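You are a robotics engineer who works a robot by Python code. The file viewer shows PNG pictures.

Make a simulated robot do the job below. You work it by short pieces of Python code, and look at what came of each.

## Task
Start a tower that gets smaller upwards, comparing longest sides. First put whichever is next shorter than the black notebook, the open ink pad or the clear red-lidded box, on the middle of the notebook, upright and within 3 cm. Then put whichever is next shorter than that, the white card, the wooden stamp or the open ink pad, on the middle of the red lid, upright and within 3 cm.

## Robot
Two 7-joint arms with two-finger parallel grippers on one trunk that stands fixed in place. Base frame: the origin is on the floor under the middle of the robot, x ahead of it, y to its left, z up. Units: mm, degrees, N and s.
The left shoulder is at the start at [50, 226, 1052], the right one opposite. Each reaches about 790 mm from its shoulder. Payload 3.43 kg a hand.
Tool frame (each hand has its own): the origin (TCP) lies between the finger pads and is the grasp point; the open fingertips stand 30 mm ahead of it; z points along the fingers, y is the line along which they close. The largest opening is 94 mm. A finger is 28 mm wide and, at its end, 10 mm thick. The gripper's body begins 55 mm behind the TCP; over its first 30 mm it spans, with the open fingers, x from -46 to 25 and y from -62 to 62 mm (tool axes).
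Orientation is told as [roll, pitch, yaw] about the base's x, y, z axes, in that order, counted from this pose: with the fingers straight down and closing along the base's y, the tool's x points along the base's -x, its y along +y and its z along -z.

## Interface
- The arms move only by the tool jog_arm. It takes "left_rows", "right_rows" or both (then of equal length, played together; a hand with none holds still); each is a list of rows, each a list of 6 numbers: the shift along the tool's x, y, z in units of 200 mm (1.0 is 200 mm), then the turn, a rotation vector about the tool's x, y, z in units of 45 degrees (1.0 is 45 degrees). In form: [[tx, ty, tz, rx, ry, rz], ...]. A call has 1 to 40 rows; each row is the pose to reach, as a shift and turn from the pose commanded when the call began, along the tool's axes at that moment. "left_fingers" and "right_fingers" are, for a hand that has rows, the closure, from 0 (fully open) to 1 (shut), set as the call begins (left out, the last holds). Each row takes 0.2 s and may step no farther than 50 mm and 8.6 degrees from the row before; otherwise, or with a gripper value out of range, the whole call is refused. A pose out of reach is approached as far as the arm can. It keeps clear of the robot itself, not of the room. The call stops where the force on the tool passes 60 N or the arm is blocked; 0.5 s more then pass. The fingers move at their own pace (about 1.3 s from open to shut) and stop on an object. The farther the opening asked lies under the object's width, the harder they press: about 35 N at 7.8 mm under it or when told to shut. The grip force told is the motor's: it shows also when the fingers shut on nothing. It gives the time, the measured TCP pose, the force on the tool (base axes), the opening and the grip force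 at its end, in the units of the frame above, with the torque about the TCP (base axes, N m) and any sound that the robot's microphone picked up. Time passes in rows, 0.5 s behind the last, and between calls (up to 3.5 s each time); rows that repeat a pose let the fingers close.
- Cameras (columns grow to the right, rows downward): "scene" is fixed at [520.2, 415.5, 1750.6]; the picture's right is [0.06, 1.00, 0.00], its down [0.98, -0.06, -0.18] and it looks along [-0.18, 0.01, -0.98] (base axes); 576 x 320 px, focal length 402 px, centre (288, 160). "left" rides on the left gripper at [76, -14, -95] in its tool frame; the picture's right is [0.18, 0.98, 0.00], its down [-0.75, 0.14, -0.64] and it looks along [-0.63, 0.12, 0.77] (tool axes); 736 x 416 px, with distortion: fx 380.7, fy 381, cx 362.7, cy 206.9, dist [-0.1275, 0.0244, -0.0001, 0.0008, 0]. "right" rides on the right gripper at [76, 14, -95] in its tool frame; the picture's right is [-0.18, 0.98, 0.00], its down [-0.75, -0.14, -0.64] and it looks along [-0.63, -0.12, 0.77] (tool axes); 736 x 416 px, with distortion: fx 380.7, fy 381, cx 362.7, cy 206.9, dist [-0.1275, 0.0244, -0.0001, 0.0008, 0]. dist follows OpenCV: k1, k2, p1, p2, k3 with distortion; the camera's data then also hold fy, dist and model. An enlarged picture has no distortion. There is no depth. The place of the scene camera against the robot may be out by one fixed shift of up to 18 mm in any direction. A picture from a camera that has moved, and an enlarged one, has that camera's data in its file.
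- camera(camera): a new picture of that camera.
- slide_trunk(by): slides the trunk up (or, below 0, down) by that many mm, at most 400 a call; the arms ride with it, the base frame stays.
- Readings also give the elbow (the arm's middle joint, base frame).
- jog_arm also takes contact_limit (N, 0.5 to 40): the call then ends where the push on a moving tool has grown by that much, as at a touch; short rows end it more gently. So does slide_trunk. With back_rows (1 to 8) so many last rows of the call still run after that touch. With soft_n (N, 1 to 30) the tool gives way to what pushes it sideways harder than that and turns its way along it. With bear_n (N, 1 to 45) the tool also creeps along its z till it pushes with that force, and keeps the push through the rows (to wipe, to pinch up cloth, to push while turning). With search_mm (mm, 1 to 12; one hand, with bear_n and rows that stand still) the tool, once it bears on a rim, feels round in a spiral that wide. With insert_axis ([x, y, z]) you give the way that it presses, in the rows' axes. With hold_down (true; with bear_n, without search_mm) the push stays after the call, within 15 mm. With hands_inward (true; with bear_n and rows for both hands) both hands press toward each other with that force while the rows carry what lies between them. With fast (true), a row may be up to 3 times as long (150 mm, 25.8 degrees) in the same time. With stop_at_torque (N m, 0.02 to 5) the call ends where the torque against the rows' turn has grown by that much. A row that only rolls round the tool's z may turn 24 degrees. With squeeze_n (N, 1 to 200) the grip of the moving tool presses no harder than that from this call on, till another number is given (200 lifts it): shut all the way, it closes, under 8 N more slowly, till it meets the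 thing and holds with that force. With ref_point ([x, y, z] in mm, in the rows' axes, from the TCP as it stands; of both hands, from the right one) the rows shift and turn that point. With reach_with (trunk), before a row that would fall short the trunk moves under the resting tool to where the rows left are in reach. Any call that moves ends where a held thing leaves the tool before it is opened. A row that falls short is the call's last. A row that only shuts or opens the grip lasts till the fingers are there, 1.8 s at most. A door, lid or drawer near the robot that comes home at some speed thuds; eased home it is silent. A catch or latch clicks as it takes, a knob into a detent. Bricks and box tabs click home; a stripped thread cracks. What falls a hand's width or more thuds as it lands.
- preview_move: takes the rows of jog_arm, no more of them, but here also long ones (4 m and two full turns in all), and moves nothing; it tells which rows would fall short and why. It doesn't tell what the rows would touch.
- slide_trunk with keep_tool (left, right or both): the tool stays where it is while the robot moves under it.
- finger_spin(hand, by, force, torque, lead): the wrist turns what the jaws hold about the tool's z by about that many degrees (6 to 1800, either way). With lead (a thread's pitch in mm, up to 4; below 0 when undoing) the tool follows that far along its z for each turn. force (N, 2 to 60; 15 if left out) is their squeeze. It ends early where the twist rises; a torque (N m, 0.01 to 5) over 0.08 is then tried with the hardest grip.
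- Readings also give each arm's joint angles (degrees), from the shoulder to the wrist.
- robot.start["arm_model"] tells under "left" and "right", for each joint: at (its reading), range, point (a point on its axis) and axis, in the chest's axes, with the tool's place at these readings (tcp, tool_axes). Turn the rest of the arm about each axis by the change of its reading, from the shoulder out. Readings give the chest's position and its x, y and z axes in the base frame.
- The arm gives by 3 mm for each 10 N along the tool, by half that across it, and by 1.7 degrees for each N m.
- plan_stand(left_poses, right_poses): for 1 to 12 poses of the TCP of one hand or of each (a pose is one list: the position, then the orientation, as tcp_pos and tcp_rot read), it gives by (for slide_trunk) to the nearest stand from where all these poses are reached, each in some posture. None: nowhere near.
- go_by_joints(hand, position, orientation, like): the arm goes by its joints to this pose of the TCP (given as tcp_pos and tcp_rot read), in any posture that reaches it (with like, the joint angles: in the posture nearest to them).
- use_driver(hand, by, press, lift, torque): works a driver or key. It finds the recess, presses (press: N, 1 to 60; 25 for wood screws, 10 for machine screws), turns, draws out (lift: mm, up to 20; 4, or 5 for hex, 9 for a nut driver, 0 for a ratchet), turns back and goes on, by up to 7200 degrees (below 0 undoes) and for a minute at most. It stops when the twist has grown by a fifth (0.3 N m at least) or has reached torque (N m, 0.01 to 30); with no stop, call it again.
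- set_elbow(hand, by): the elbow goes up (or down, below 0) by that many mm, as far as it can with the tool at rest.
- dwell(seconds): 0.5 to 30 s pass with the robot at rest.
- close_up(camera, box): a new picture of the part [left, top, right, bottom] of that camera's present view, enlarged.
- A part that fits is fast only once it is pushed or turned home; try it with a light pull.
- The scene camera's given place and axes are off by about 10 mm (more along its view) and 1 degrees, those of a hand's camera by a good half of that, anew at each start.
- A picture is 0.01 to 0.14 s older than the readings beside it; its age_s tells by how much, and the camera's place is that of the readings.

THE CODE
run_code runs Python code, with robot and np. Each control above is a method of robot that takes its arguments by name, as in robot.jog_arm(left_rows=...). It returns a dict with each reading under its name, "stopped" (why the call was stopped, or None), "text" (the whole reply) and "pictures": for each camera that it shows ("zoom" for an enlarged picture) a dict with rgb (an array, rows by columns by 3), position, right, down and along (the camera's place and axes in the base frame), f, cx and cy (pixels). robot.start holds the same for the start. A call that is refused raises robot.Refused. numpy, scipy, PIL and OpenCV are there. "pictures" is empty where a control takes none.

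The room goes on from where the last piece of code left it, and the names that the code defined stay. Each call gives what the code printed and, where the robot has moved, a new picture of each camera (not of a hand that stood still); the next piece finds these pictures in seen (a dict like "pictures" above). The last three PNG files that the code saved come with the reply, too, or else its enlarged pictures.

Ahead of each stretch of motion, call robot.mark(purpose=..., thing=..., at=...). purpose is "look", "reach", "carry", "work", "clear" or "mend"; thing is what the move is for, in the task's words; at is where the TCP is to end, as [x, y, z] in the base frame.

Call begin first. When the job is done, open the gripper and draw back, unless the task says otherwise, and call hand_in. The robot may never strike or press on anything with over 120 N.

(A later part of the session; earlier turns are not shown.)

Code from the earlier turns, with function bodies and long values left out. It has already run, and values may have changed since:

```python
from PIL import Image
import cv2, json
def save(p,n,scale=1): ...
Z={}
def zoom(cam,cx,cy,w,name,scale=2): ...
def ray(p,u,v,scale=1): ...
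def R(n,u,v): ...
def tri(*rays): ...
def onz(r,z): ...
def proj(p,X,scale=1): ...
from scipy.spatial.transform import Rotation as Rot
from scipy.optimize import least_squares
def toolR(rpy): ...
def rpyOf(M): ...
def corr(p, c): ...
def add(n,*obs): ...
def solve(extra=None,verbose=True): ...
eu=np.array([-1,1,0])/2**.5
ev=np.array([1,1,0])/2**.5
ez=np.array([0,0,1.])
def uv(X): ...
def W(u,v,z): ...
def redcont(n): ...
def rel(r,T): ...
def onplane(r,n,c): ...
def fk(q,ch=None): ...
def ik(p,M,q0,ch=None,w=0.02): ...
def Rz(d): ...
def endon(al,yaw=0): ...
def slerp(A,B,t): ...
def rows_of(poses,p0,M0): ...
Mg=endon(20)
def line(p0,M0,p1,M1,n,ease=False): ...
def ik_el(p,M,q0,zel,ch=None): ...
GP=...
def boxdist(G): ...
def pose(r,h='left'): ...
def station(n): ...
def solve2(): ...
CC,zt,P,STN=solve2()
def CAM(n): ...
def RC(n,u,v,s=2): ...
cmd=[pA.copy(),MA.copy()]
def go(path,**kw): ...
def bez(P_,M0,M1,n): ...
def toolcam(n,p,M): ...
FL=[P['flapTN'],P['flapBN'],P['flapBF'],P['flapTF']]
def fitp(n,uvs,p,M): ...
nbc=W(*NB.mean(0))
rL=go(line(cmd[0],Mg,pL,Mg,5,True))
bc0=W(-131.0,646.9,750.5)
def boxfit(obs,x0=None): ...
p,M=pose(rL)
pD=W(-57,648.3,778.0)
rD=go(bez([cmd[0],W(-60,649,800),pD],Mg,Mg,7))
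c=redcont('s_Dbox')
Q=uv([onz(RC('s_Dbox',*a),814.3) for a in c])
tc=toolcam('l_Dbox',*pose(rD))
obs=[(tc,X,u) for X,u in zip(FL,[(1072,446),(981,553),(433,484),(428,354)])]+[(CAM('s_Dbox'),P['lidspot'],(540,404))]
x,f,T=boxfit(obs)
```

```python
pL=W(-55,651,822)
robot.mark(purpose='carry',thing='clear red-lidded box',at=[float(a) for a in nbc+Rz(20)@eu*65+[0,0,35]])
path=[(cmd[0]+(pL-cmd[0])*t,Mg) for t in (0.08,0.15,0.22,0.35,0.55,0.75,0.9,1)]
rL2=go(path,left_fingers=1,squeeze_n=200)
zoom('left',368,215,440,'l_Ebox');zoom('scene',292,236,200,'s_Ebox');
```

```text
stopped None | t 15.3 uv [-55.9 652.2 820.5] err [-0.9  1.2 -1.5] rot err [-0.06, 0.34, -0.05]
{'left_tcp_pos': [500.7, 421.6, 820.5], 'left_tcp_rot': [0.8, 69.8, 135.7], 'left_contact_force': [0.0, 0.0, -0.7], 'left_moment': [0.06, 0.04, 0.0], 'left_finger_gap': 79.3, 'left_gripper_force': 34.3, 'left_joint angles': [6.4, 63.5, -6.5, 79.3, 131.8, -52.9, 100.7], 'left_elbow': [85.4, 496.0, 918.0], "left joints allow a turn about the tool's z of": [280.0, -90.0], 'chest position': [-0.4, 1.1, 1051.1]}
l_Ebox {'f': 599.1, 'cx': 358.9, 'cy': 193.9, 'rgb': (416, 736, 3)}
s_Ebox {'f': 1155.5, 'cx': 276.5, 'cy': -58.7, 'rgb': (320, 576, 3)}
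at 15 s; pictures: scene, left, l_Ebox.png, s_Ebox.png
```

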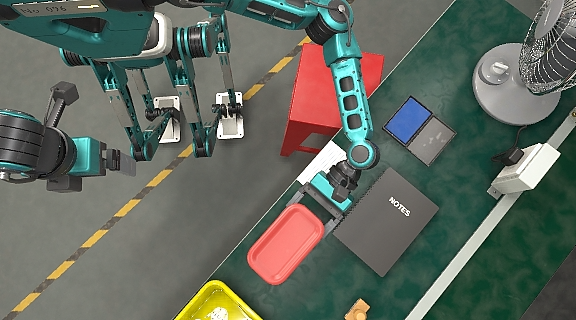

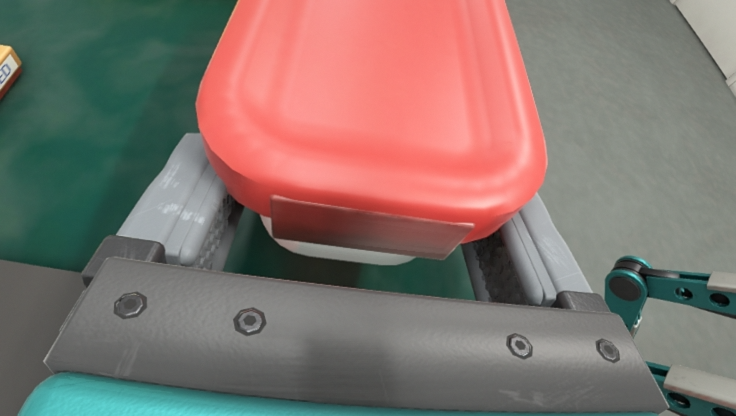

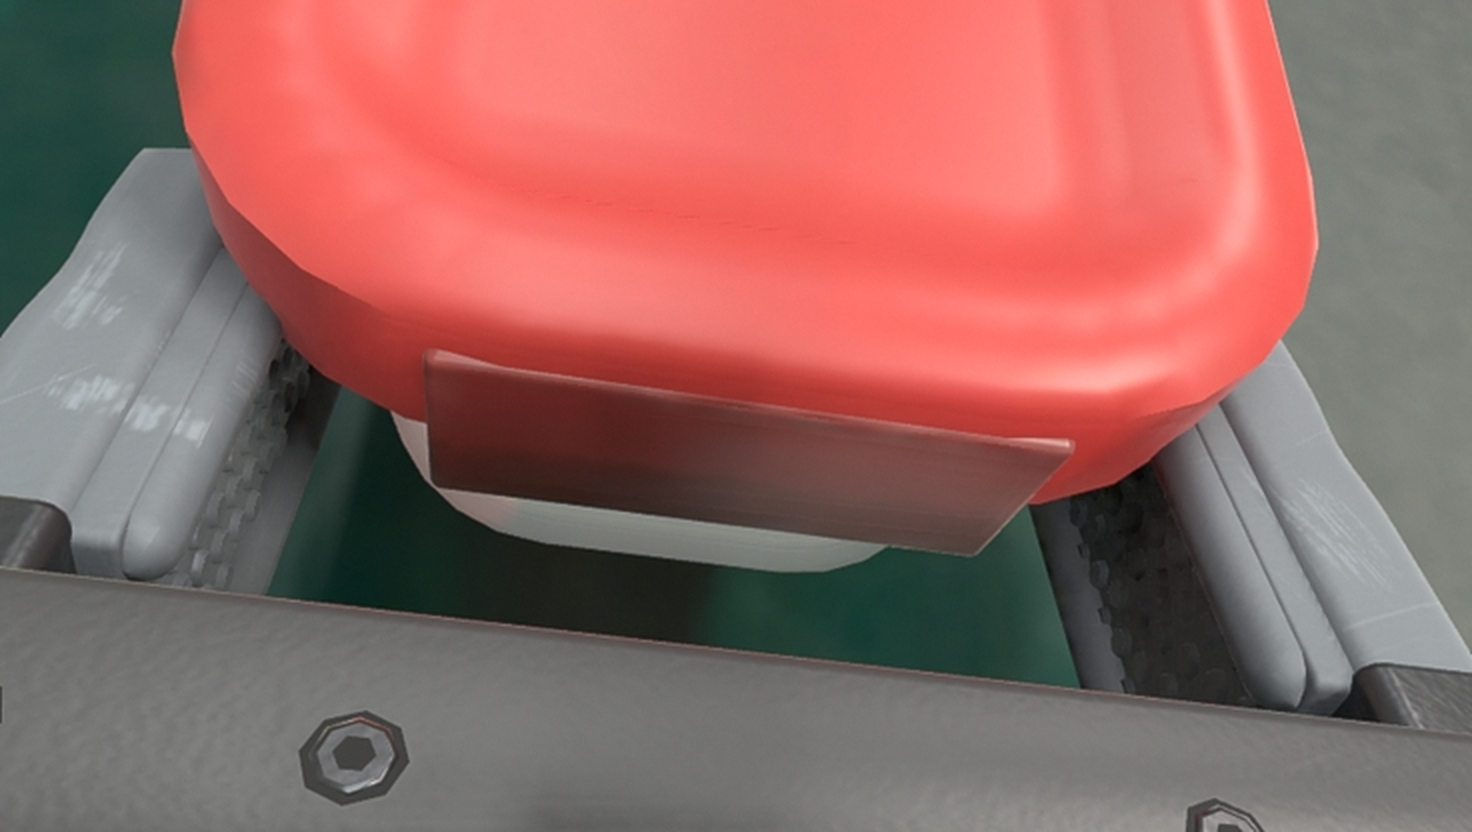

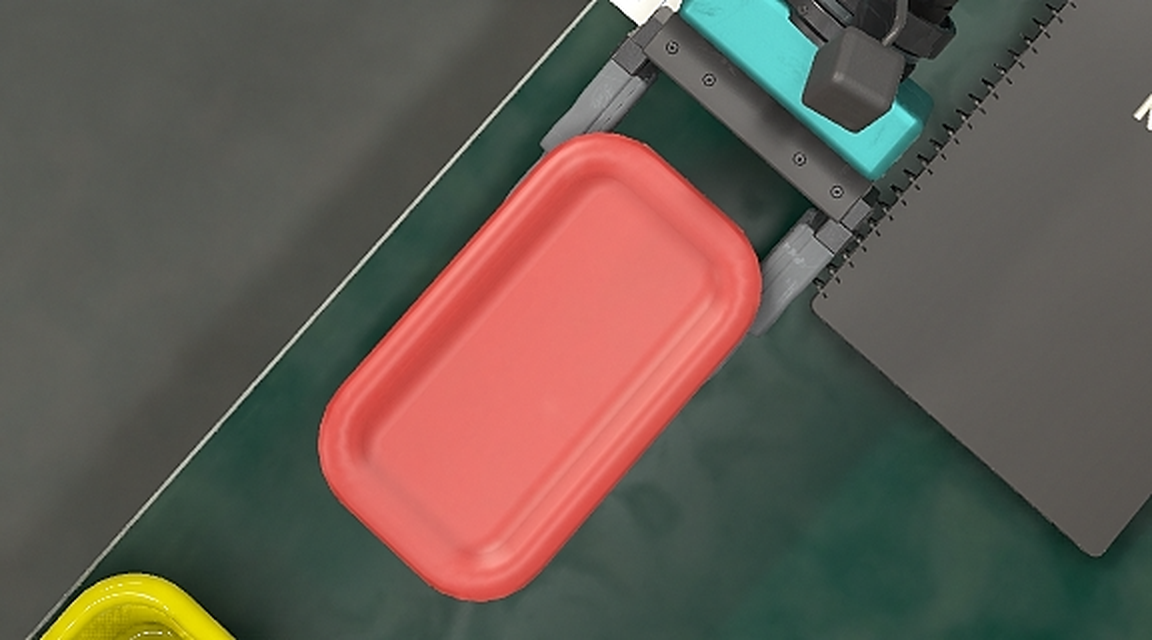

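```python
Mp=endon(19.4,20);pp=nbc+Rz(20)@eu*65.5+[0,0,35]-ev*1.0
path=bez([cmd[0],cmd[0]+W(30,50,10),pp+[0,0,45],pp+[0,0,9]],Mg,Mp,13)
print(robot.preview_move(left_rows=rows_of(path+[(pp,Mp)]+line(pp,Mp,pp-Mp[:,2]*75,Mp,4),*cmd))['text'])
robot.mark(purpose='carry',thing='clear red-lidded box',at=[float(a) for a in pp])
r1=go(path)
if not r1['stopped'] and r1['left_gripper_force']>25:
    r2=go(line(cmd[0],Mp,pp-[0,0,4],Mp,7),contact_limit=2.5)
zoom('left',368,215,440,'l_Pbox');zoom('scene',386,218,240,'s_Pbox');
c=redcont('s_Pbox');Q=uv([onz(RC('s_Pbox',*a),824.5) for a in c]);print(cv2.minAreaRect(Q[:,:2].astype(np.float32)))
```

```text
every row is in reach
stopped None | t 18.4 uv [129.3 766.9 805.8] err [-0.1 -0.2  1.1] rot err [-0.06, 0.03, -0.19]
{'left_tcp_pos': [450.8, 633.7, 805.8], 'left_tcp_rot': [0.2, 70.6, 155.0], 'left_contact_force': [0.4, 0.7, -0.6], 'left_moment': [0.02, 0.04, 0.03], 'left_finger_gap': 79.3, 'left_gripper_force': 34.3, 'left_joint angles': [9.0, 64.5, 3.1, 43.2, 136.6, -66.4, 87.5], 'left_elbow': [90.8, 500.5, 926.3], "left joints allow a turn about the tool's z of": [260.0, -90.0], 'chest position': [0.4, 0.2, 1051.6]}
stopped stopped in row 4 (left hand): the force on the tool changed by as much as was asked; the commanded pose now lies on the row's line, as far along as the tool got | t 19.7 uv [130.  766.9 801.6] err [ 0.6 -0.2  9.9] rot err [-0.03, -0.21, -0.31]
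{'left_tcp_pos': [450.3, 634.2, 801.6], 'left_tcp_rot': [-0.2, 70.8, 154.5], 'left_contact_force': [0.9, 0.0, 0.5], 'left_moment': [0.07, -0.03, -0.02], 'left_finger_gap': 79.3, 'left_gripper_force': 34.1, 'left_joint angles': [9.8, 64.0, 2.7, 42.4, 136.1, -66.7, 86.9], 'left_elbow': [91.7, 500.7, 927.4], "left joints allow a turn about the tool's z of": [260.0, -90.0], 'chest position': [0.3, 0.0, 1051.6]}
l_Pbox {'f': 599.1, 'cx': 358.9, 'cy': 193.9, 'rgb': (416, 736, 3)}
s_Pbox {'f': 963.2, 'cx': 52.9, 'cy': 20.9, 'rgb': (320, 576, 3)}
((67.33148193359375, 787.7314453125), (101.6511001586914, 172.57566833496094), 70.4248046875)
at 20 s; pictures: scene, left, l_Pbox.png, s_Pbox.png
```

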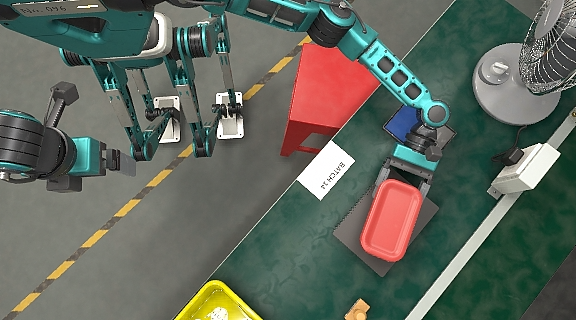

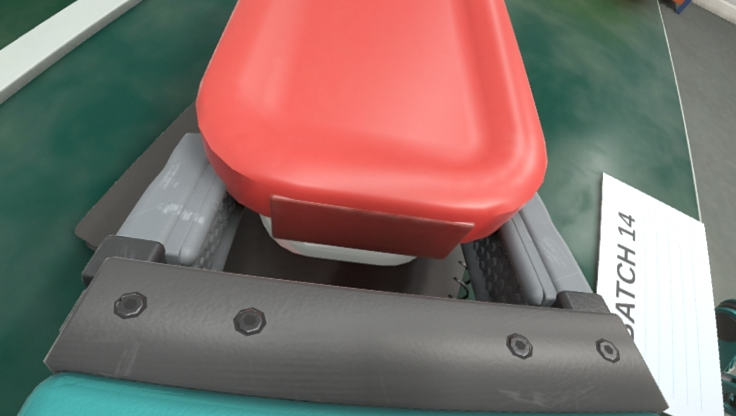

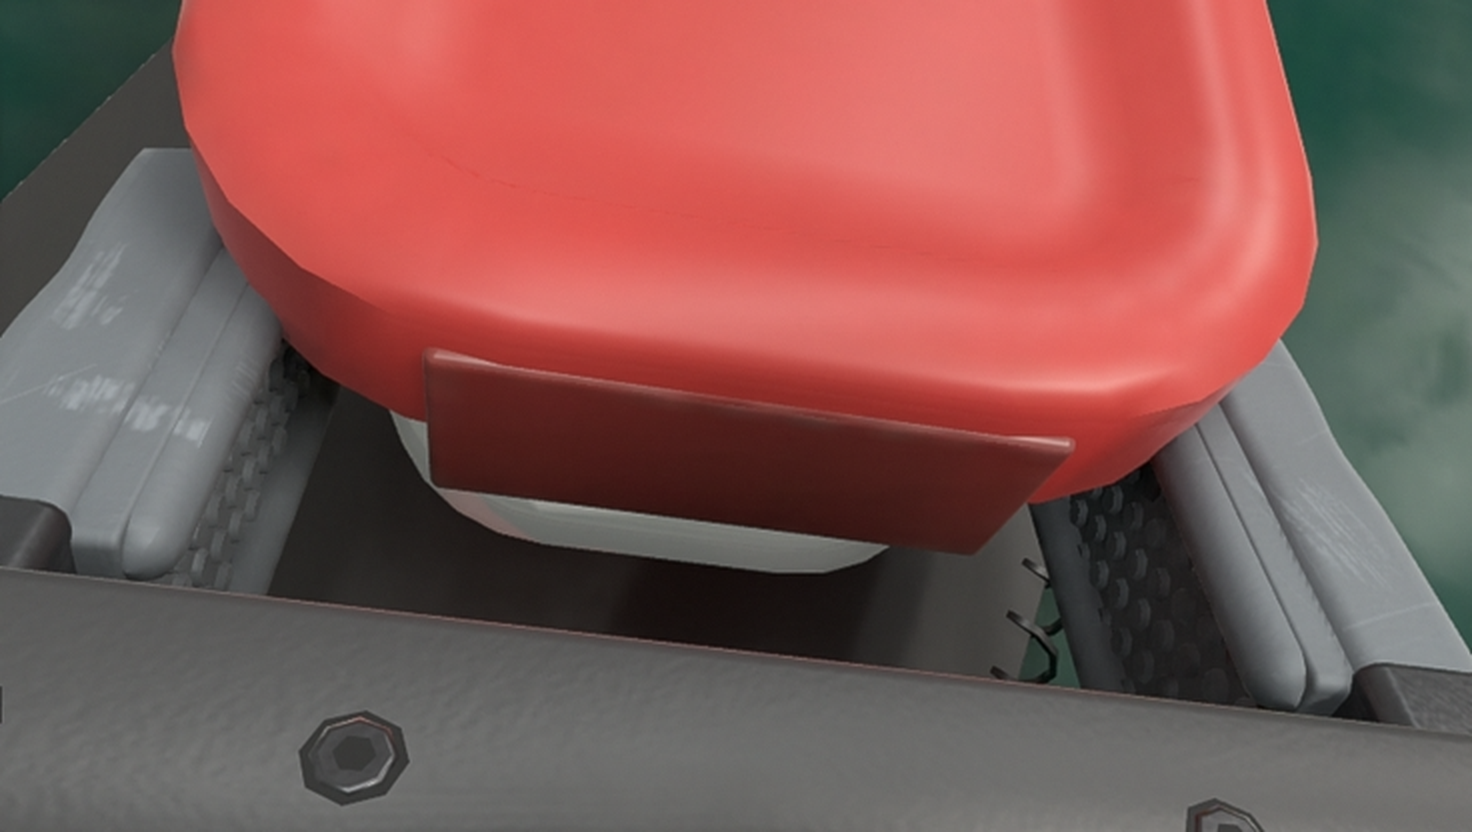

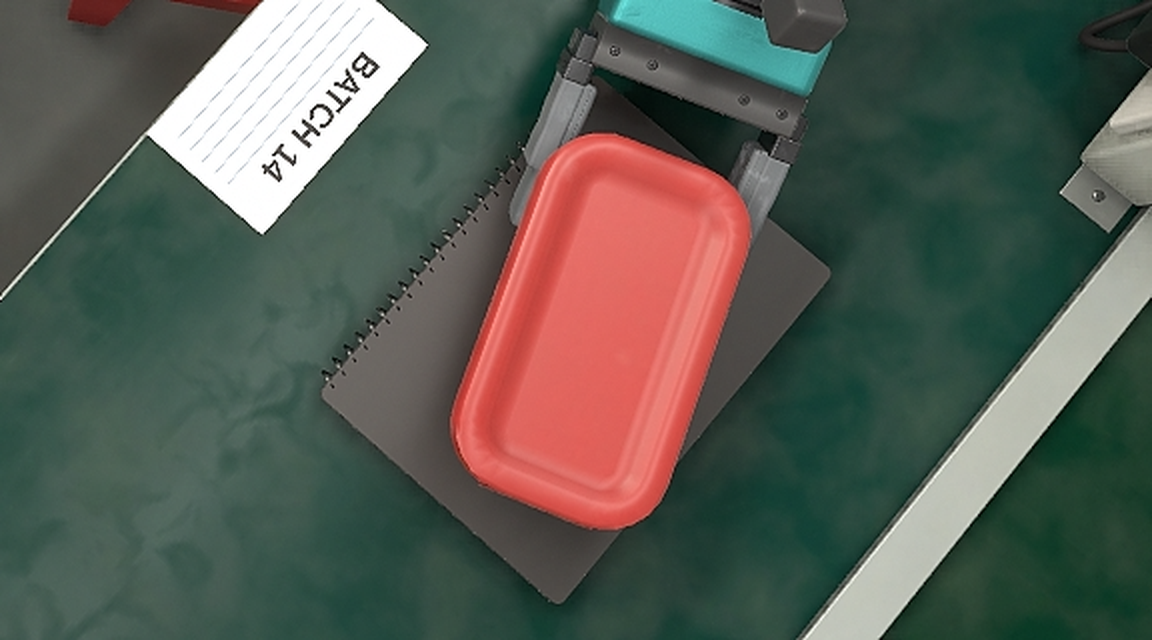

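```python
print(r2['text'])
Z['l_P']=seen['left']
zoom('left',645,215,180,'l_Pcard');zoom('left',110,215,180,'l_Pnb');zoom('scene',410,140,200,'s_Parm');
```

```text
time: 19.7
left_tcp_pos: [450.3, 634.2, 801.6]
left_tcp_rot: [-0.2, 70.8, 154.5]
left_contact_force: [0.9, 0.0, 0.5]
left_moment: [0.07, -0.03, -0.02]
left_finger_gap: 79.3
left_gripper_force: 34.1
left_joint angles: [9.8, 64.0, 2.7, 42.4, 136.1, -66.7, 86.9]
left_elbow: [91.7, 500.7, 927.4]
right_tcp_pos: [401.3, 79.9, 1079.5]
right_tcp_rot: [0.0, -0.1, -0.1]
right_contact_force: [0.1, 1.2, -0.6]
right_moment: [0.0, 0.0, 0.03]
right_finger_gap: 93.9
right_gripper_force: 0.0
right_joint angles: [105.7, -5.8, -66.8, 69.4, 98.1, -115.2, 80.2]
right_elbow: [336.1, -174.2, 1139.2]
left joints allow a turn about the tool's z of: [260.0, -90.0]
trunk travel left (down, up): [-79.0, 187.0]
chest position: [0.3, 0.0, 1051.6]
chest axes: [[1.0, 0.0, 0.0], [0.0, 1.0, 0.0001], [0.0, -0.0001, 1.0]]
stopped in row 4 (left hand): the force on the tool changed by as much as was asked; the commanded pose now lies on the row's line, as far along as the tool got
l_Pcard {'f': 1249.2, 'cx': -651.8, 'cy': 177.4, 'rgb': (416, 736, 3)}
l_Pnb {'f': 1284.3, 'cx': 1298.5, 'cy': 176.9, 'rgb': (416, 736, 3)}
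s_Parm {'f': 1155.5, 'cx': -63.1, 'cy': 217.6, 'rgb': (320, 576, 3)}
at 20 s; pictures: l_Pcard.png, l_Pnb.png, s_Parm.png
```

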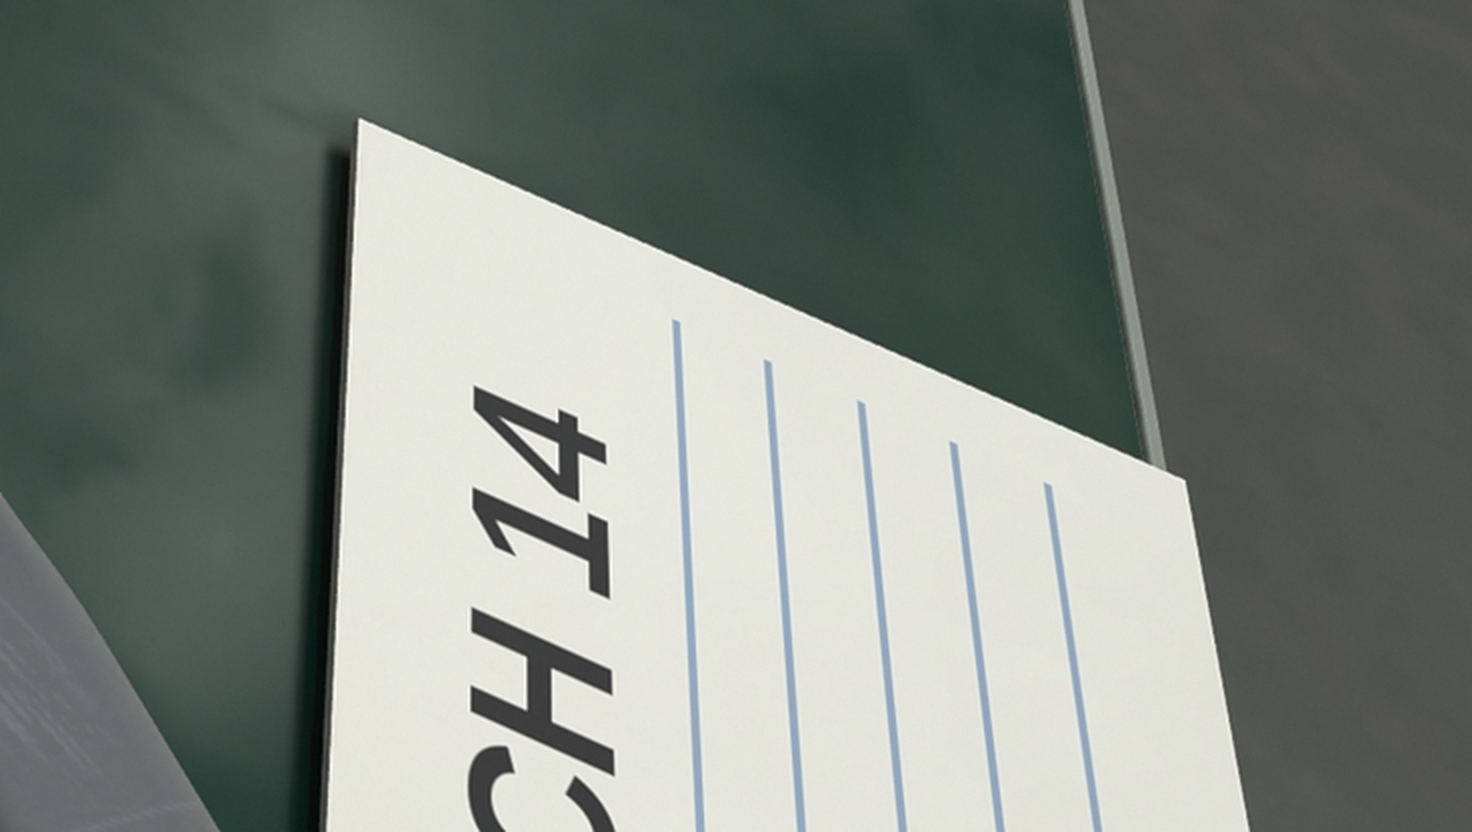

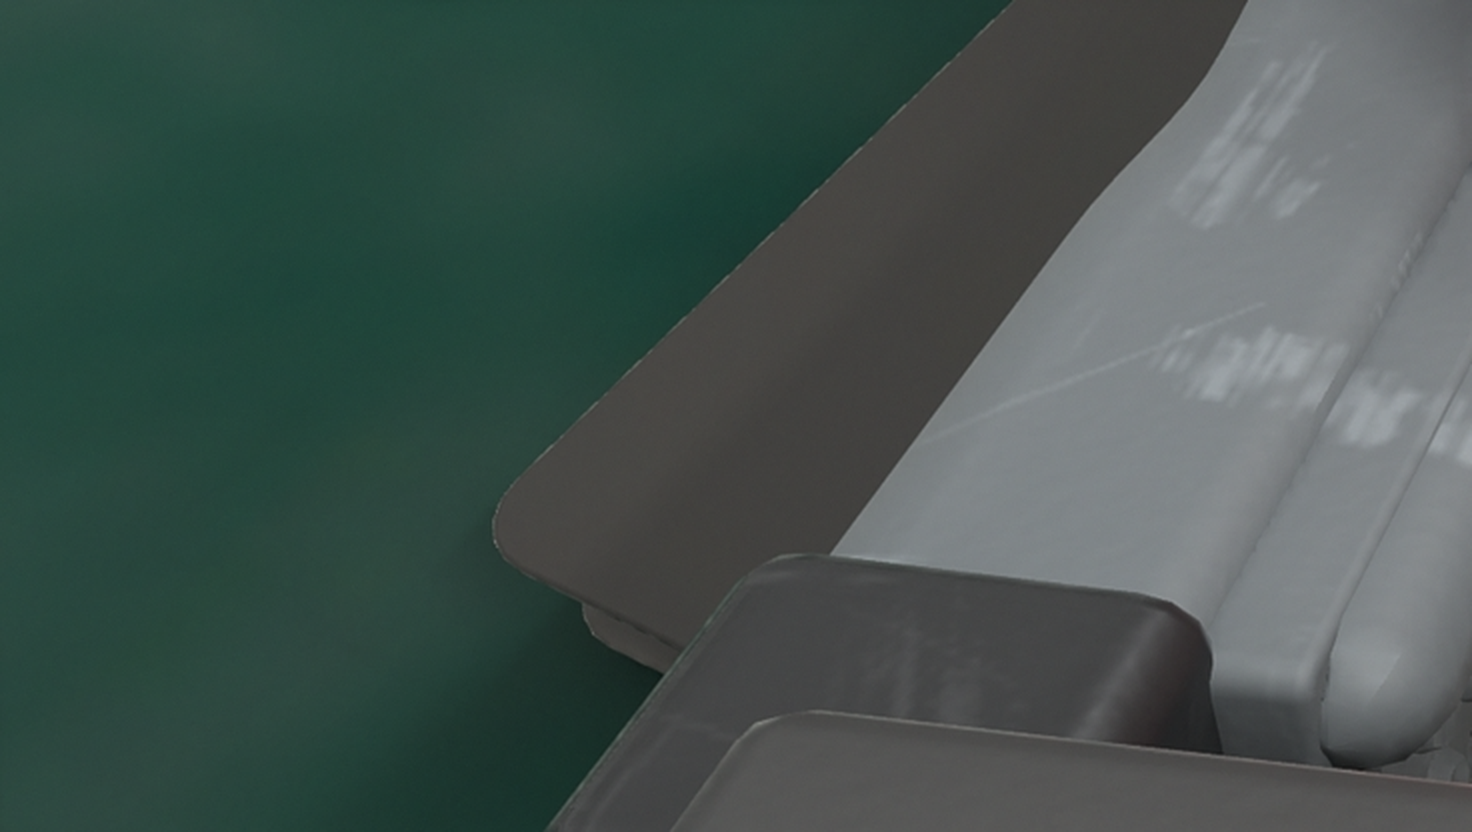

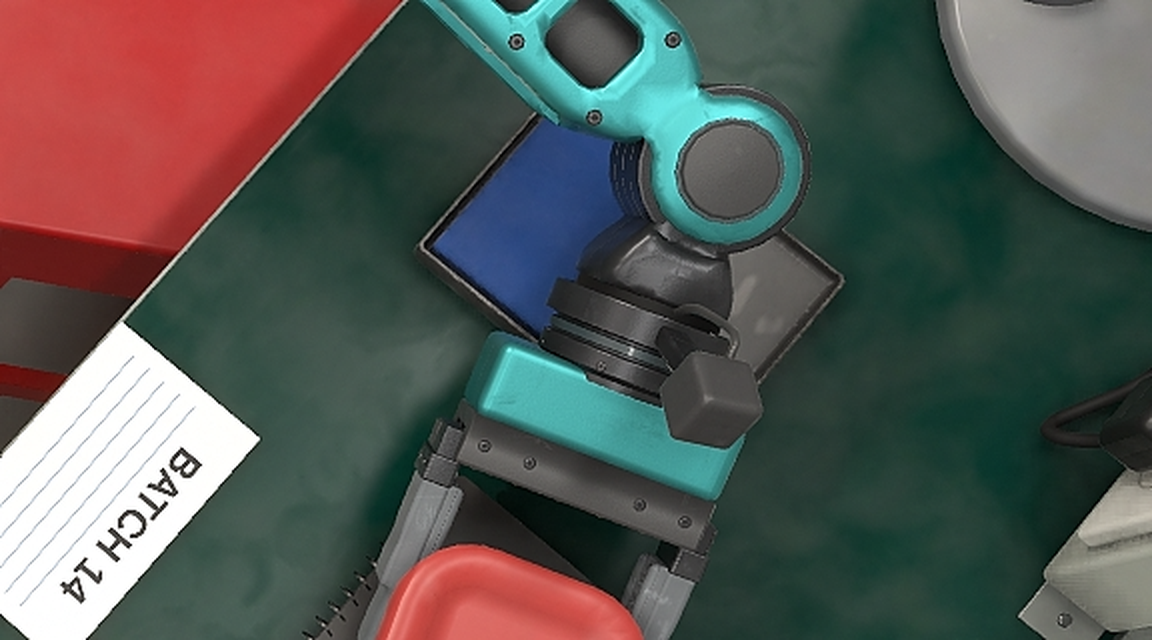

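```python
p,M=pose(r2)
def handfit(obs,sobs,p,M):
    def f(x):
        M2=Rot.from_rotvec(np.radians(x[3:])).as_matrix()@M;p2=p+x[:3]
        return np.concatenate([(proj(toolcam(n,p2,M2),X,2)-u)/4 for n,X,u in obs]+[(proj(CAM(n),p2+M2@np.array(X),2)-u)/1.0 for n,X,u in sobs]+[x[:3]/5,x[3:]/0.5])
    s=least_squares(f,np.zeros(6));print(s.x,s.fun)
    return p+s.x[:3],Rot.from_rotvec(np.radians(s.x[3:])).as_matrix()@M
SCR=[(24.64,y,-63) for y in (39.33,21.59,-21.59,-39.33)]
p2,M2=handfit([('l_Pcard',P['card2'],(359,119)),('l_Pcard',P['card3'],(1185,481)),('l_Pnb',P['nbC'],(495,530))],[('s_Parm',X,u) for X,u in zip(SCR,[(485,446),(530,463),(640,505),(685,522)])],p,M)
print(uv(p2))
tc=toolcam('l_Pbox',p2,M2)
obs=[(tc,X,u) for X,u in zip(FL,[(1072,446),(976,553),(433,484),(428,354)])]+[(CAM('s_Pbox'),P['lidspot'],(626,357))]+[(tc,W(-59.7,627.4,753),(823,571))]
x,f,T=boxfit(obs,np.array([200,140,10,0,0,20.]));print(x,f)
for a in (-195,-67):
    for b in (617,677): print(uv(T(W(a,b,750.5))))
```

```text
[ 0.4 -1.7 -1.2 -0.5 -0.3 -0.2] [ 0.5  0.5 -0.5 -0.5  0.3 -0.2 -0.2 -0.2 -0.3 -0.  -0.4  0.1  0.1  0.6
  0.1 -0.3 -0.2 -0.9 -0.6 -0.4]
[128.5 766.  800.4]
[197.6 139.9  15.1   0.7  -0.4  18.9] [ 1.6 -1.9 -1.1  2.2  1.2  0.9 -1.5  0.5 -3.8  1.  -1.  -1.8]
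[ -3.6 779.2 766.3]
[ 15.8 836.  765.5]
[117.5 737.8 765.6]
[136.9 794.5 764.8]
at 20 s; pictures: none, as the robot has not moved
```

```python
cmd[0]=np.array([pp[0],pp[1],800.5]);cmd[1]=Mp
robot.mark(purpose='carry',thing='clear red-lidded box',at=[float(a) for a in pp])
r3=go(line(cmd[0],Mp,pp-[0,0,2],Mp,4),contact_limit=5)
```

```text
stopped stopped in row 4 (left hand): the force on the tool changed by as much as was asked; the commanded pose now lies on the row's line, as far along as the tool got | t 21.0 uv [130.  766.9 801.4] err [ 0.6 -0.2  7.7] rot err [0.14, -0.4, -0.25]
{'left_tcp_pos': [450.3, 634.2, 801.4], 'left_tcp_rot': [-0.9, 70.9, 153.9], 'left_contact_force': [0.5, 0.7, 0.2], 'left_moment': [0.08, 0.01, -0.05], 'left_finger_gap': 79.3, 'left_gripper_force': 34.0, 'left_joint angles': [9.7, 63.9, 3.0, 42.4, 136.1, -66.7, 86.6], 'left_elbow': [90.7, 498.0, 923.3], "left joints allow a turn about the tool's z of": [260.0, -90.0], 'chest position': [0.3, 0.1, 1051.6]}
at 21 s; pictures: scene
```

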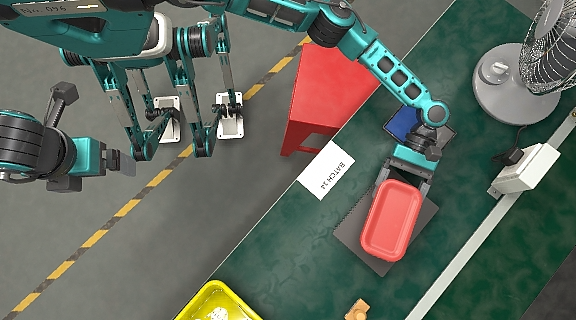

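```python
for n,sk,bo,ed in (('r_box',[(420,595),(1050,57)],[(410,467),(640,265),(870,65)],[(220,421),(660,2)]),('r_Dbox',[(545,598),(1085,140)],[(510,510),(790,256),(875,180)],[(303,488),(810,3)])):
    print(n,'skirt',uv([onplane(RC(n,*a),ev,598) for a in sk]).round(1).tolist(),'\n body',uv([onplane(RC(n,*a),ev,610.5) for a in bo]).round(1).tolist(),'\n edge',uv([onplane(RC(n,*a),ev,568) for a in ed]).round(1).tolist())
def ortho(n,f,us,ws):
    cam=CAM(n);U,Wv=np.meshgrid(us,ws)
    X=f(U.ravel()[:,None],Wv.ravel()[:,None]);q=proj(cam,X).reshape(U.shape+(2,)).astype(np.float32)
    return cv2.remap(np.array(Z[n]['rgb'],np.uint8),q[...,0]-.5,q[...,1]-.5,cv2.INTER_CUBIC)
a=ortho('r_box',lambda u,z:u*eu+598*ev+z*ez,np.arange(-200,-30,.125),np.arange(825,760,-.125))
b=ortho('r_Dbox',lambda u,z:u*eu+598*ev+z*ez,np.arange(-200,-30,.125)+7.5,np.arange(825,760,-.125))
Image.fromarray(np.vstack([a,b])).save('cmp.png')
```

```text
r_box skirt [[-191.9, 598.0, 804.0], [-68.9, 598.0, 803.4]] 
 body [[-177.3, 610.5, 753.2], [-123.3, 610.5, 753.9], [-76.3, 610.5, 755.1]] 
 edge [[-194.4, 568.0, 751.6], [-92.5, 568.0, 752.7]]
r_Dbox skirt [[-177.7, 598.0, 801.4], [-66.0, 598.0, 801.4]] 
 body [[-170.1, 610.5, 753.2], [-100.1, 610.5, 751.7], [-81.3, 610.5, 751.6]] 
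 edge [[-194.7, 568.0, 749.1], [-70.5, 568.0, 749.7]]
at 21 s; pictures: cmp.png
```

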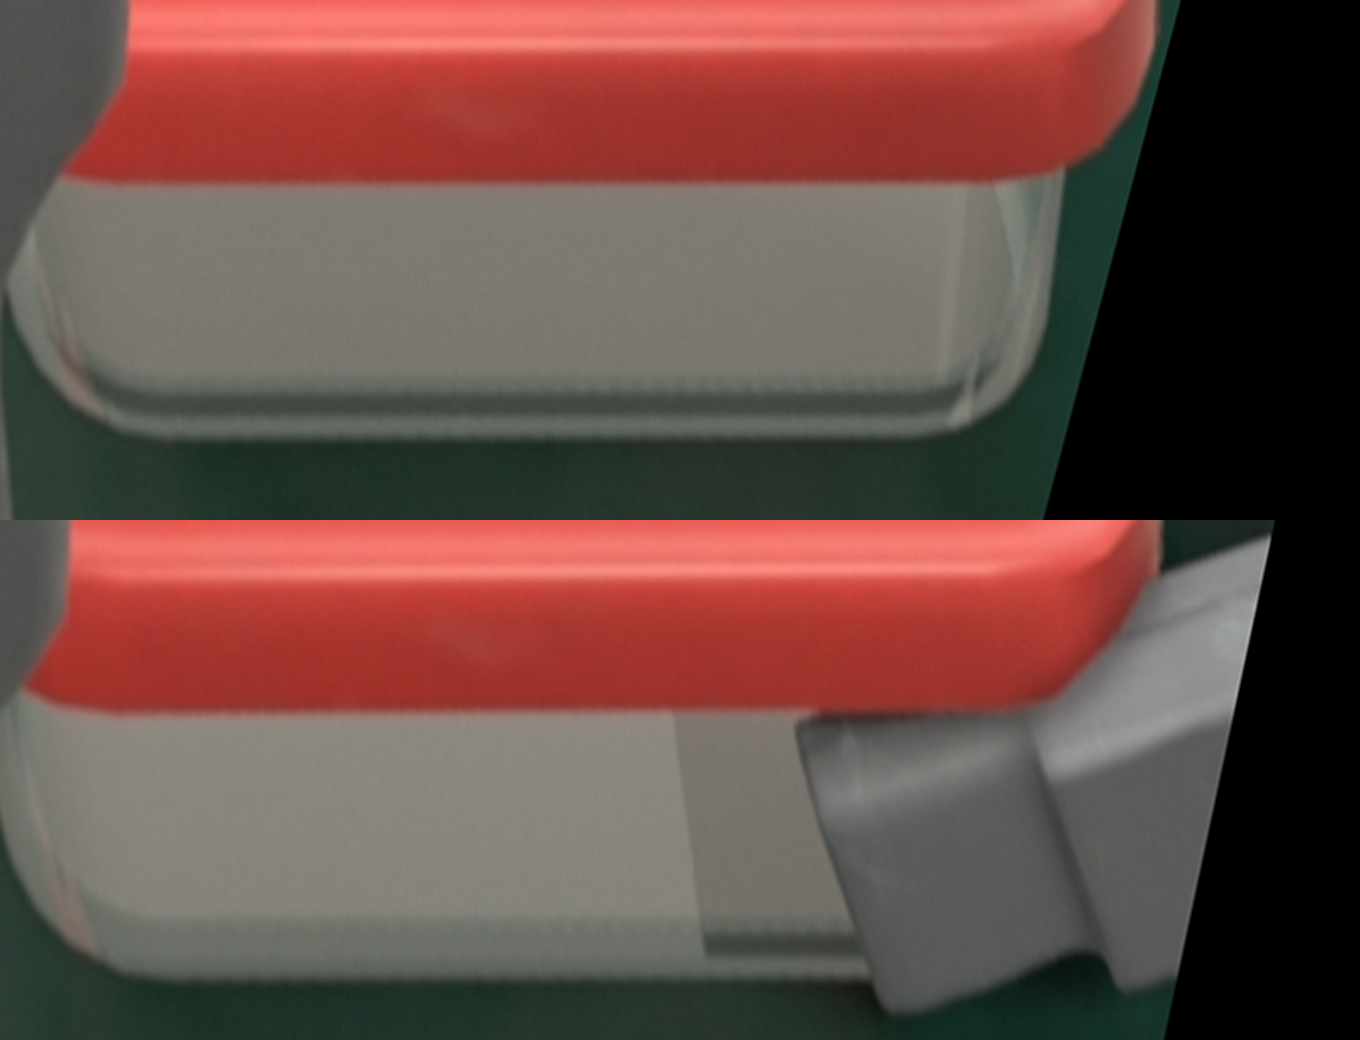

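```python
PB=uv([onz(RC('s_pad',*a),763.8) for a in [(502,33),(690,184),(457,452),(268,298)]]);PL=uv([onz(RC('s_pad',*a),757.7) for a in [(692,197),(880,346),(646,620),(457,462)]])
print(PB,PB.mean(0),PL,PL.mean(0))
cmd[0]=np.array([pp[0],pp[1],800.8]);cmd[1]=Mp
back=Rz(20)@eu
pR=cmd[0]+back*58+ez*10
Md=endon(90);pI=W(289.5,680,785);pIa=pI+ez*50
def plan_out():
    a=[(cmd[0],Mp)]+[(cmd[0]+(pR-cmd[0])*t,Mp) for t in (0.1,0.35,0.65,1)]
    return a+bez([pR,pR+back*45+ez*15,pIa+ez*30,pIa],Mp,Md,13)
path=plan_out()
Me=endon(90,-70);pE=W(67,788,862)+back*22
rest=line(pIa,Md,pI,Md,2)+line(pI,Md,pI+ez*100,Md,3)+line(pI+ez*100,Md,pE+ez*25,Me,10)+line(pE+ez*25,Me,pE,Me,1)+line(pE,Me,pE+ez*50-ev*10,Me,2)
print(robot.preview_move(left_rows=rows_of(path+rest,*cmd))['text'])
q=np.array(r3['left_joint angles'])
for p,M in path+rest:
    q,e=ik(p,M,q);J=fk(q)[2];G=uv(p+GP@M.T);print(uv(p),q,round(e,1),'el',uv(J[3]),'wr',uv(J[5]),'minz',G[:,2].min().round())
print('fan base',uv(onz(RC('s_full',485,110,1),765)),'fan guard',[uv(onz(RC('s_full',520,60,1),z)) for z in (900,1000,1100)])
```

```text
[[342.7 644.5 763.8]
 [342.2 714.5 763.8]
 [234.8 713.5 763.8]
 [234.8 643.5 763.8]] [288.6 679.  763.8] [[342.2 717.8 757.7]
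 [342.2 786.5 757.7]
 [233.6 785.4 757.7]
 [234.5 715.7 757.7]] [288.1 751.4 757.7]
every row is in reach
[129.4 767.  800.8] [ 10.2  63.9   2.6  41.9 135.9 -66.7  86.9] 0.0 el [286.  417.8 925.2] wr [297.8 705.7 863.9] minz 777.0
[134.9 765.  801.8] [  8.7  64.3   3.6  42.2 136.5 -67.1  86.7] 0.0 el [289.5 415.9 926.4] wr [303.3 703.8 864.9] minz 778.0
[148.5 760.1 804.3] [  4.9  65.2   6.2  42.7 138.1 -68.   86.2] 0.0 el [297.5 411.4 929.5] wr [316.9 698.8 867.4] minz 781.0
[164.8 754.1 807.3] [  0.4  66.2   9.5  43.  139.7 -69.3  85.5] 0.0 el [306.3 406.2 933.3] wr [333.2 692.8 870.4] minz 784.0
[183.9 747.2 810.8] [ -4.6  67.1  13.5  42.8 141.4 -71.1  84.6] 0.0 el [315.3 400.6 937.6] wr [352.3 685.9 873.9] minz 787.0
[189.2 745.1 812.8] [ -6.9  68.8  13.9  43.9 140.7 -71.   85.4] 0.0 el [320.3 400.3 945.8] wr [355.  686.5 884.7] minz 788.0
[197.1 741.6 815.9] [-11.   71.3  15.2  45.5 139.7 -70.8  86.6] 0.0 el [327.2 399.6 958.1] wr [358.3 686.9 900.3] minz 789.0
[207.4 736.4 820.3] [-17.6  74.   19.   47.7 137.9 -70.9  88.1] 0.0 el [335.  398.1 973. ] wr [361.5 686.6 919.7] minz 791.0
[219.5 729.5 825.7] [-25.9  75.9  26.7  50.3 133.2 -72.   90.7] 0.0 el [342.2 395.1 985.9] wr [363.6 685.6 941.4] minz 794.0
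[232.7 721.3 831.6] [-33.2  76.3  36.2  53.1 125.  -74.5  94.1] 0.0 el [347.9 391.  993.3] wr [363.8 683.8 963.8] minz 798.0
[246.1 712.3 837.2] [-38.3  76.2  44.5  56.  116.  -78.1  97.3] 0.0 el [352.3 387.2 997.6] wr [361.5 681.5 985. ] minz 802.0
[258.7 703.4 842. ] [-42.   76.1  50.7  58.9 107.7 -81.9  99.8] 0.0 el [ 355.4  384.5 1001. ] wr [ 356.1  679.1 1003.3] minz 806.0
[269.7 695.4 845. ] [-44.7  76.2  54.8  61.7 100.6 -85.4 101.6] 0.0 el [ 357.2  383.  1004.1] wr [ 347.7  677.2 1017.3] minz 809.0
[278.3 688.9 846. ] [-46.8  76.5  57.2  64.2  94.7 -88.1 102.9] 0.0 el [ 358.   382.9 1007.4] wr [ 336.7  676.2 1026.4] minz 811.0
[284.2 684.2 844.9] [-48.6  77.1  58.1  66.3  90.1 -89.9 103.9] 0.0 el [ 357.7  384.1 1010.9] wr [ 323.9  676.1 1030.5] minz 811.0
[287.7 681.5 842. ] [-50.1  78.   57.9  67.8  86.7 -90.9 104.8] 0.0 el [ 356.4  386.4 1014.7] wr [ 310.7  677.  1030.6] minz 809.0
[289.2 680.3 838.3] [-51.3  79.1  57.1  68.9  84.4 -91.2 105.6] 0.0 el [ 354.5  389.4 1018.4] wr [ 298.6  678.5 1028.1] minz 807.0
[289.5 680.  835. ] [-52.2  80.   56.2  69.4  83.  -91.1 106.2] 0.0 el [ 352.5  392.2 1021.5] wr [ 289.5  680.  1025. ] minz 805.0
[289.5 680.  810. ] [-53.3  80.3  51.7  68.7  85.3 -86.1 106.2] 0.0 el [ 352.   392.8 1021.4] wr [ 289.5  680.  1000. ] minz 780.0
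[289.5 680.  785. ] [-54.4  81.3  46.7  67.5  88.4 -80.7 105.9] 0.0 el [ 349.8  395.6 1023.2] wr [289.5 680.  975. ] minz 755.0
[289.5 680.  818.3] [-52.9  80.2  53.3  69.   84.5 -87.8 106.2] 0.0 el [ 352.3  392.4 1021.3] wr [ 289.5  680.  1008.3] minz 788.0
[289.5 680.  851.7] [-51.3  80.1  58.7  69.6  81.8 -94.3 106.2] 0.0 el [ 352.2  392.8 1022.3] wr [ 289.5  680.  1041.7] minz 822.0
[289.5 680.  885. ] [ -49.6   80.9   63.3   69.5   79.7 -100.3  105.9] 0.0 el [ 349.9  395.8 1025.9] wr [ 289.5  680.  1075. ] minz 855.0
[269.3 690.  885.2] [-50.7  84.4  60.8  68.2  83.  -97.9 101.1] 0.0 el [ 340.8  406.7 1037.3] wr [ 269.3  690.  1075.2] minz 855.0
[249.1 700.1 885.4] [-52.3  88.2  58.7  66.5  86.5 -95.4  95.9] 0.0 el [ 329.8  417.9 1049. ] wr [ 249.1  700.1 1075.4] minz 855.0
[229.  710.1 885.6] [-54.5  92.2  57.2  64.4  90.  -92.9  90.2] 0.0 el [ 316.7  429.3 1060.4] wr [ 229.   710.1 1075.6] minz 856.0
[208.8 720.2 885.8] [-57.1  96.4  56.2  61.8  93.6 -90.7  84.2] 0.0 el [ 301.3  440.5 1070.7] wr [ 208.8  720.2 1075.8] minz 856.0
[188.6 730.2 886. ] [-60.  100.7  55.9  58.7  96.9 -88.9  77.7] 0.0 el [ 283.9  451.4 1079.2] wr [ 188.6  730.2 1076. ] minz 856.0
[168.4 740.3 886.2] [-63.1 105.   56.1  55.1 100.  -87.5  70.9] 0.0 el [ 264.5  461.9 1085.5] wr [ 168.4  740.3 1076.2] minz 856.0
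[148.2 750.3 886.4] [-66.  109.6  56.1  50.7 103.2 -86.4  63.5] 0.0 el [ 242.8  471.6 1090.2] wr [ 148.2  750.3 1076.4] minz 856.0
[128.  760.4 886.6] [-66.  115.3  49.6  45.5 110.1 -84.2  55.2] 0.0 el [ 216.5  480.2 1099.2] wr [ 128.   760.4 1076.6] minz 857.0
[107.9 770.4 886.8] [-66.  122.5  38.4  38.9 122.3 -81.6  45.2] 0.0 el [ 182.9  487.3 1109. ] wr [ 107.9  770.4 1076.8] minz 857.0
[ 87.7 780.5 887. ] [-66.  135.5   4.   31.5 159.1 -77.1  29.1] 1.2 el [ 126.9  490.3 1122.9] wr [  87.9  778.7 1077.1] minz 857.0
[ 87.7 780.5 862. ] [-66.  135.8   0.1  36.  162.6 -71.4  28.8] 4.5 el [ 126.5  490.3 1123. ] wr [  88.6  773.9 1052.7] minz 832.0
[ 87.7 775.5 887. ] [-64.  136.4  -0.4  34.3 162.3 -75.8  28.8] 0.0 el [ 125.7  488.3 1130.8] wr [  87.7  775.5 1077. ] minz 857.0
[ 87.7 770.5 912. ] [-59.  136.8  -2.3  37.  160.9 -77.1  29.6] 0.0 el [ 129.8  482.7 1149.3] wr [  87.7  770.5 1102. ] minz 882.0
fan base [428.3 801.1 765. ] fan guard [array([490.3, 769.7, 900. ]), array([ 419.1,  755.4, 1000. ]), array([ 347.9,  741. , 1100. ])]
at 21 s; pictures: scene
```

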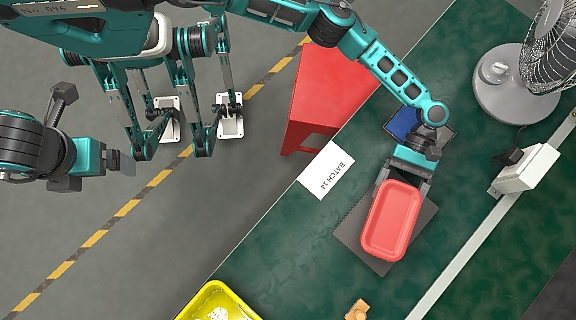

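```python
zoom('scene',456,68,238,'s_fan',2.5);
```

```text
s_fan {'f': 971.7, 'cx': -118.6, 'cy': 382.7, 'rgb': (320, 576, 3)}
at 21 s; pictures: s_fan.png
```

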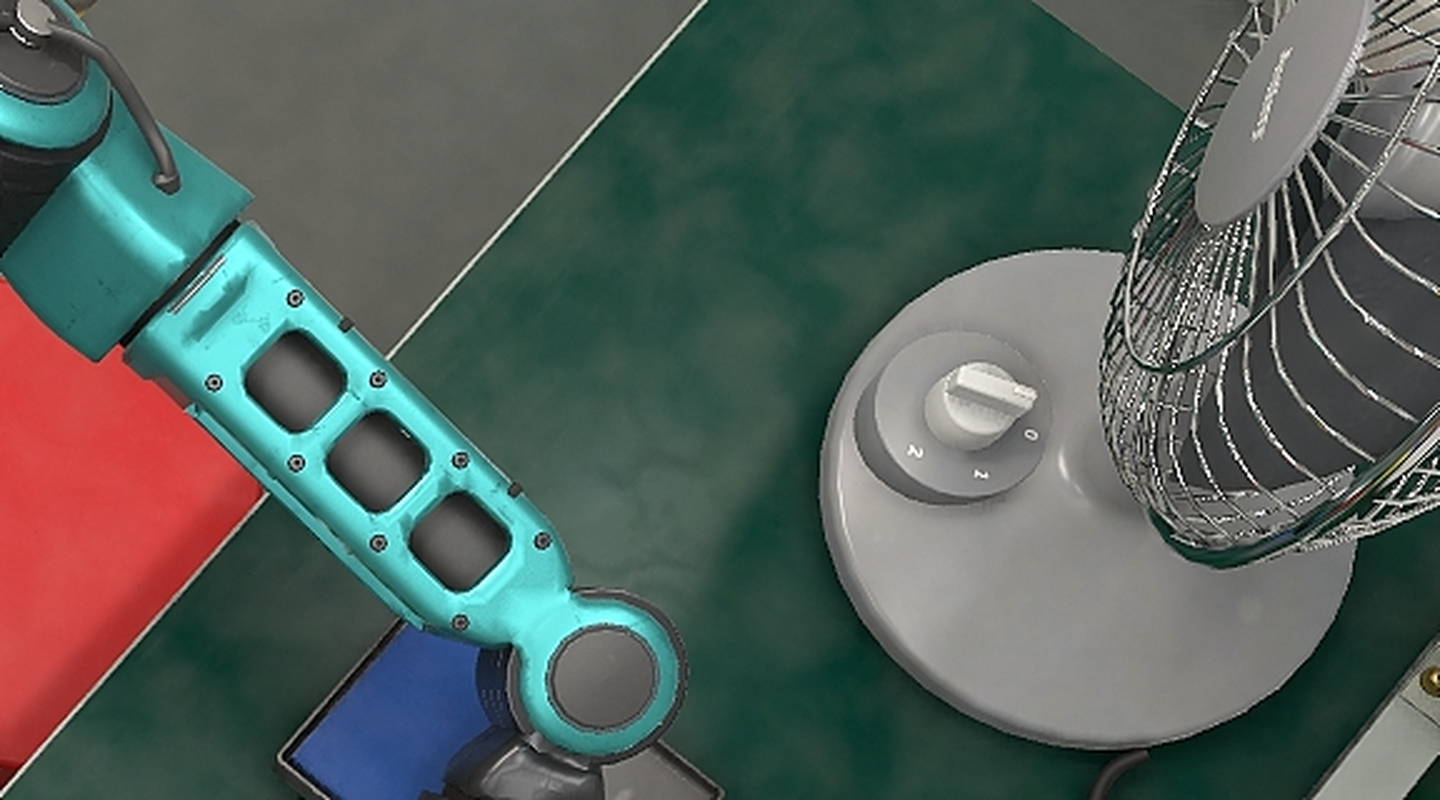

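```python
F=lambda u,v:RC('s_fan',u,v,2.5)
print('base c',uv(onz(F(1088,497),762)),'knob',uv(onz(F(965,415),785)),'post',uv(onz(F(1130,465),780)))
for z in (950,980,1010,1040,1070,1100): print(z,'cap',uv(onz(F(1283,92),z)),'ring tip',uv(onz(F(1155,372),z-45)),'rim tip',uv(onz(F(1215,568),z-80)),'rim side',uv(onz(F(1438,412),z)))
cam=CAM('s_fan');im=np.array(Image.open('s_fan.png'))
def plan_out():
    a=[(cmd[0],Mp)]+[(cmd[0]+(pR-cmd[0])*t,Mp) for t in (0.1,0.35,0.65,1)]
    return a+bez([pR,pR+back*30+ez*12,pIa+W(-20,0,25),pIa],Mp,Md,13)
path=plan_out()
for p,M in path:
    w=p-M[:,2]*190;u=proj(cam,w,2.5);rad=np.linalg.norm(proj(cam,w+cam['right']*65,2.5)-u)
    cv2.circle(im,(int(u[0]),int(u[1])),int(rad),(255,255,0),1)
    G=p+GP@M.T;Gb=(G-nbc)@Rz(20);Gb=uv(Gb)
    print(uv(w),'tip-box',np.linalg.norm(np.maximum(0,np.abs(Gb-[0,0,33])-[85.5,49.5,36]),axis=1).min().round())
Image.fromarray(im).save('ov.png')
```

```text
base c [532.9 820.1 762. ] knob [514.3 759.8 785. ] post [542.7 821.5 780. ]
950 cap [566.6 752.4 950. ] ring tip [491.2 785.6 905. ] rim tip [469.9 850.1 870. ] rim side [506.4 854.3 950. ]
980 cap [540.8 748.5 980. ] ring tip [469.7 780.7 935. ] rim tip [450.  843.1 900. ] rim side [483.  846.4 980. ]
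1010 cap [ 515.   744.6 1010. ] ring tip [448.2 775.8 965. ] rim tip [430.2 836.1 930. ] rim side [ 459.6  838.5 1010. ]
1040 cap [ 489.2  740.7 1040. ] ring tip [426.7 770.8 995. ] rim tip [410.3 829.  960. ] rim side [ 436.2  830.5 1040. ]
1070 cap [ 463.5  736.8 1070. ] ring tip [ 405.2  765.9 1025. ] rim tip [390.5 822.  990. ] rim side [ 412.8  822.6 1070. ]
1100 cap [ 437.7  732.9 1100. ] ring tip [ 383.6  761.  1055. ] rim tip [ 370.6  815.  1020. ] rim side [ 389.4  814.6 1100. ]
[297.8 705.7 863.9] tip-box 7.0
[303.3 703.8 864.9] tip-box 7.0
[316.9 698.8 867.4] tip-box 7.0
[333.2 692.8 870.4] tip-box 7.0
[352.3 685.9 873.9] tip-box 8.0
[353.3 687.1 884.4] tip-box 10.0
[354.3 688.1 899.5] tip-box 14.0
[355.  688.5 918.3] tip-box 21.0
[354.6 687.8 939.4] tip-box 32.0
[352.8 686.  961.3] tip-box 44.0
[349.  683.6 982.1] tip-box 58.0
[ 343.2  680.8 1000.2] tip-box 73.0
[ 335.4  678.5 1014.4] tip-box 87.0
[ 326.   676.9 1023.8] tip-box 100.0
[ 315.7  676.5 1028.5] tip-box 111.0
[ 305.4  677.2 1029.3] tip-box 119.0
[ 296.3  678.6 1027.5] tip-box 124.0
[ 289.5  680.  1025. ] tip-box 118.0
at 21 s; pictures: ov.png
```

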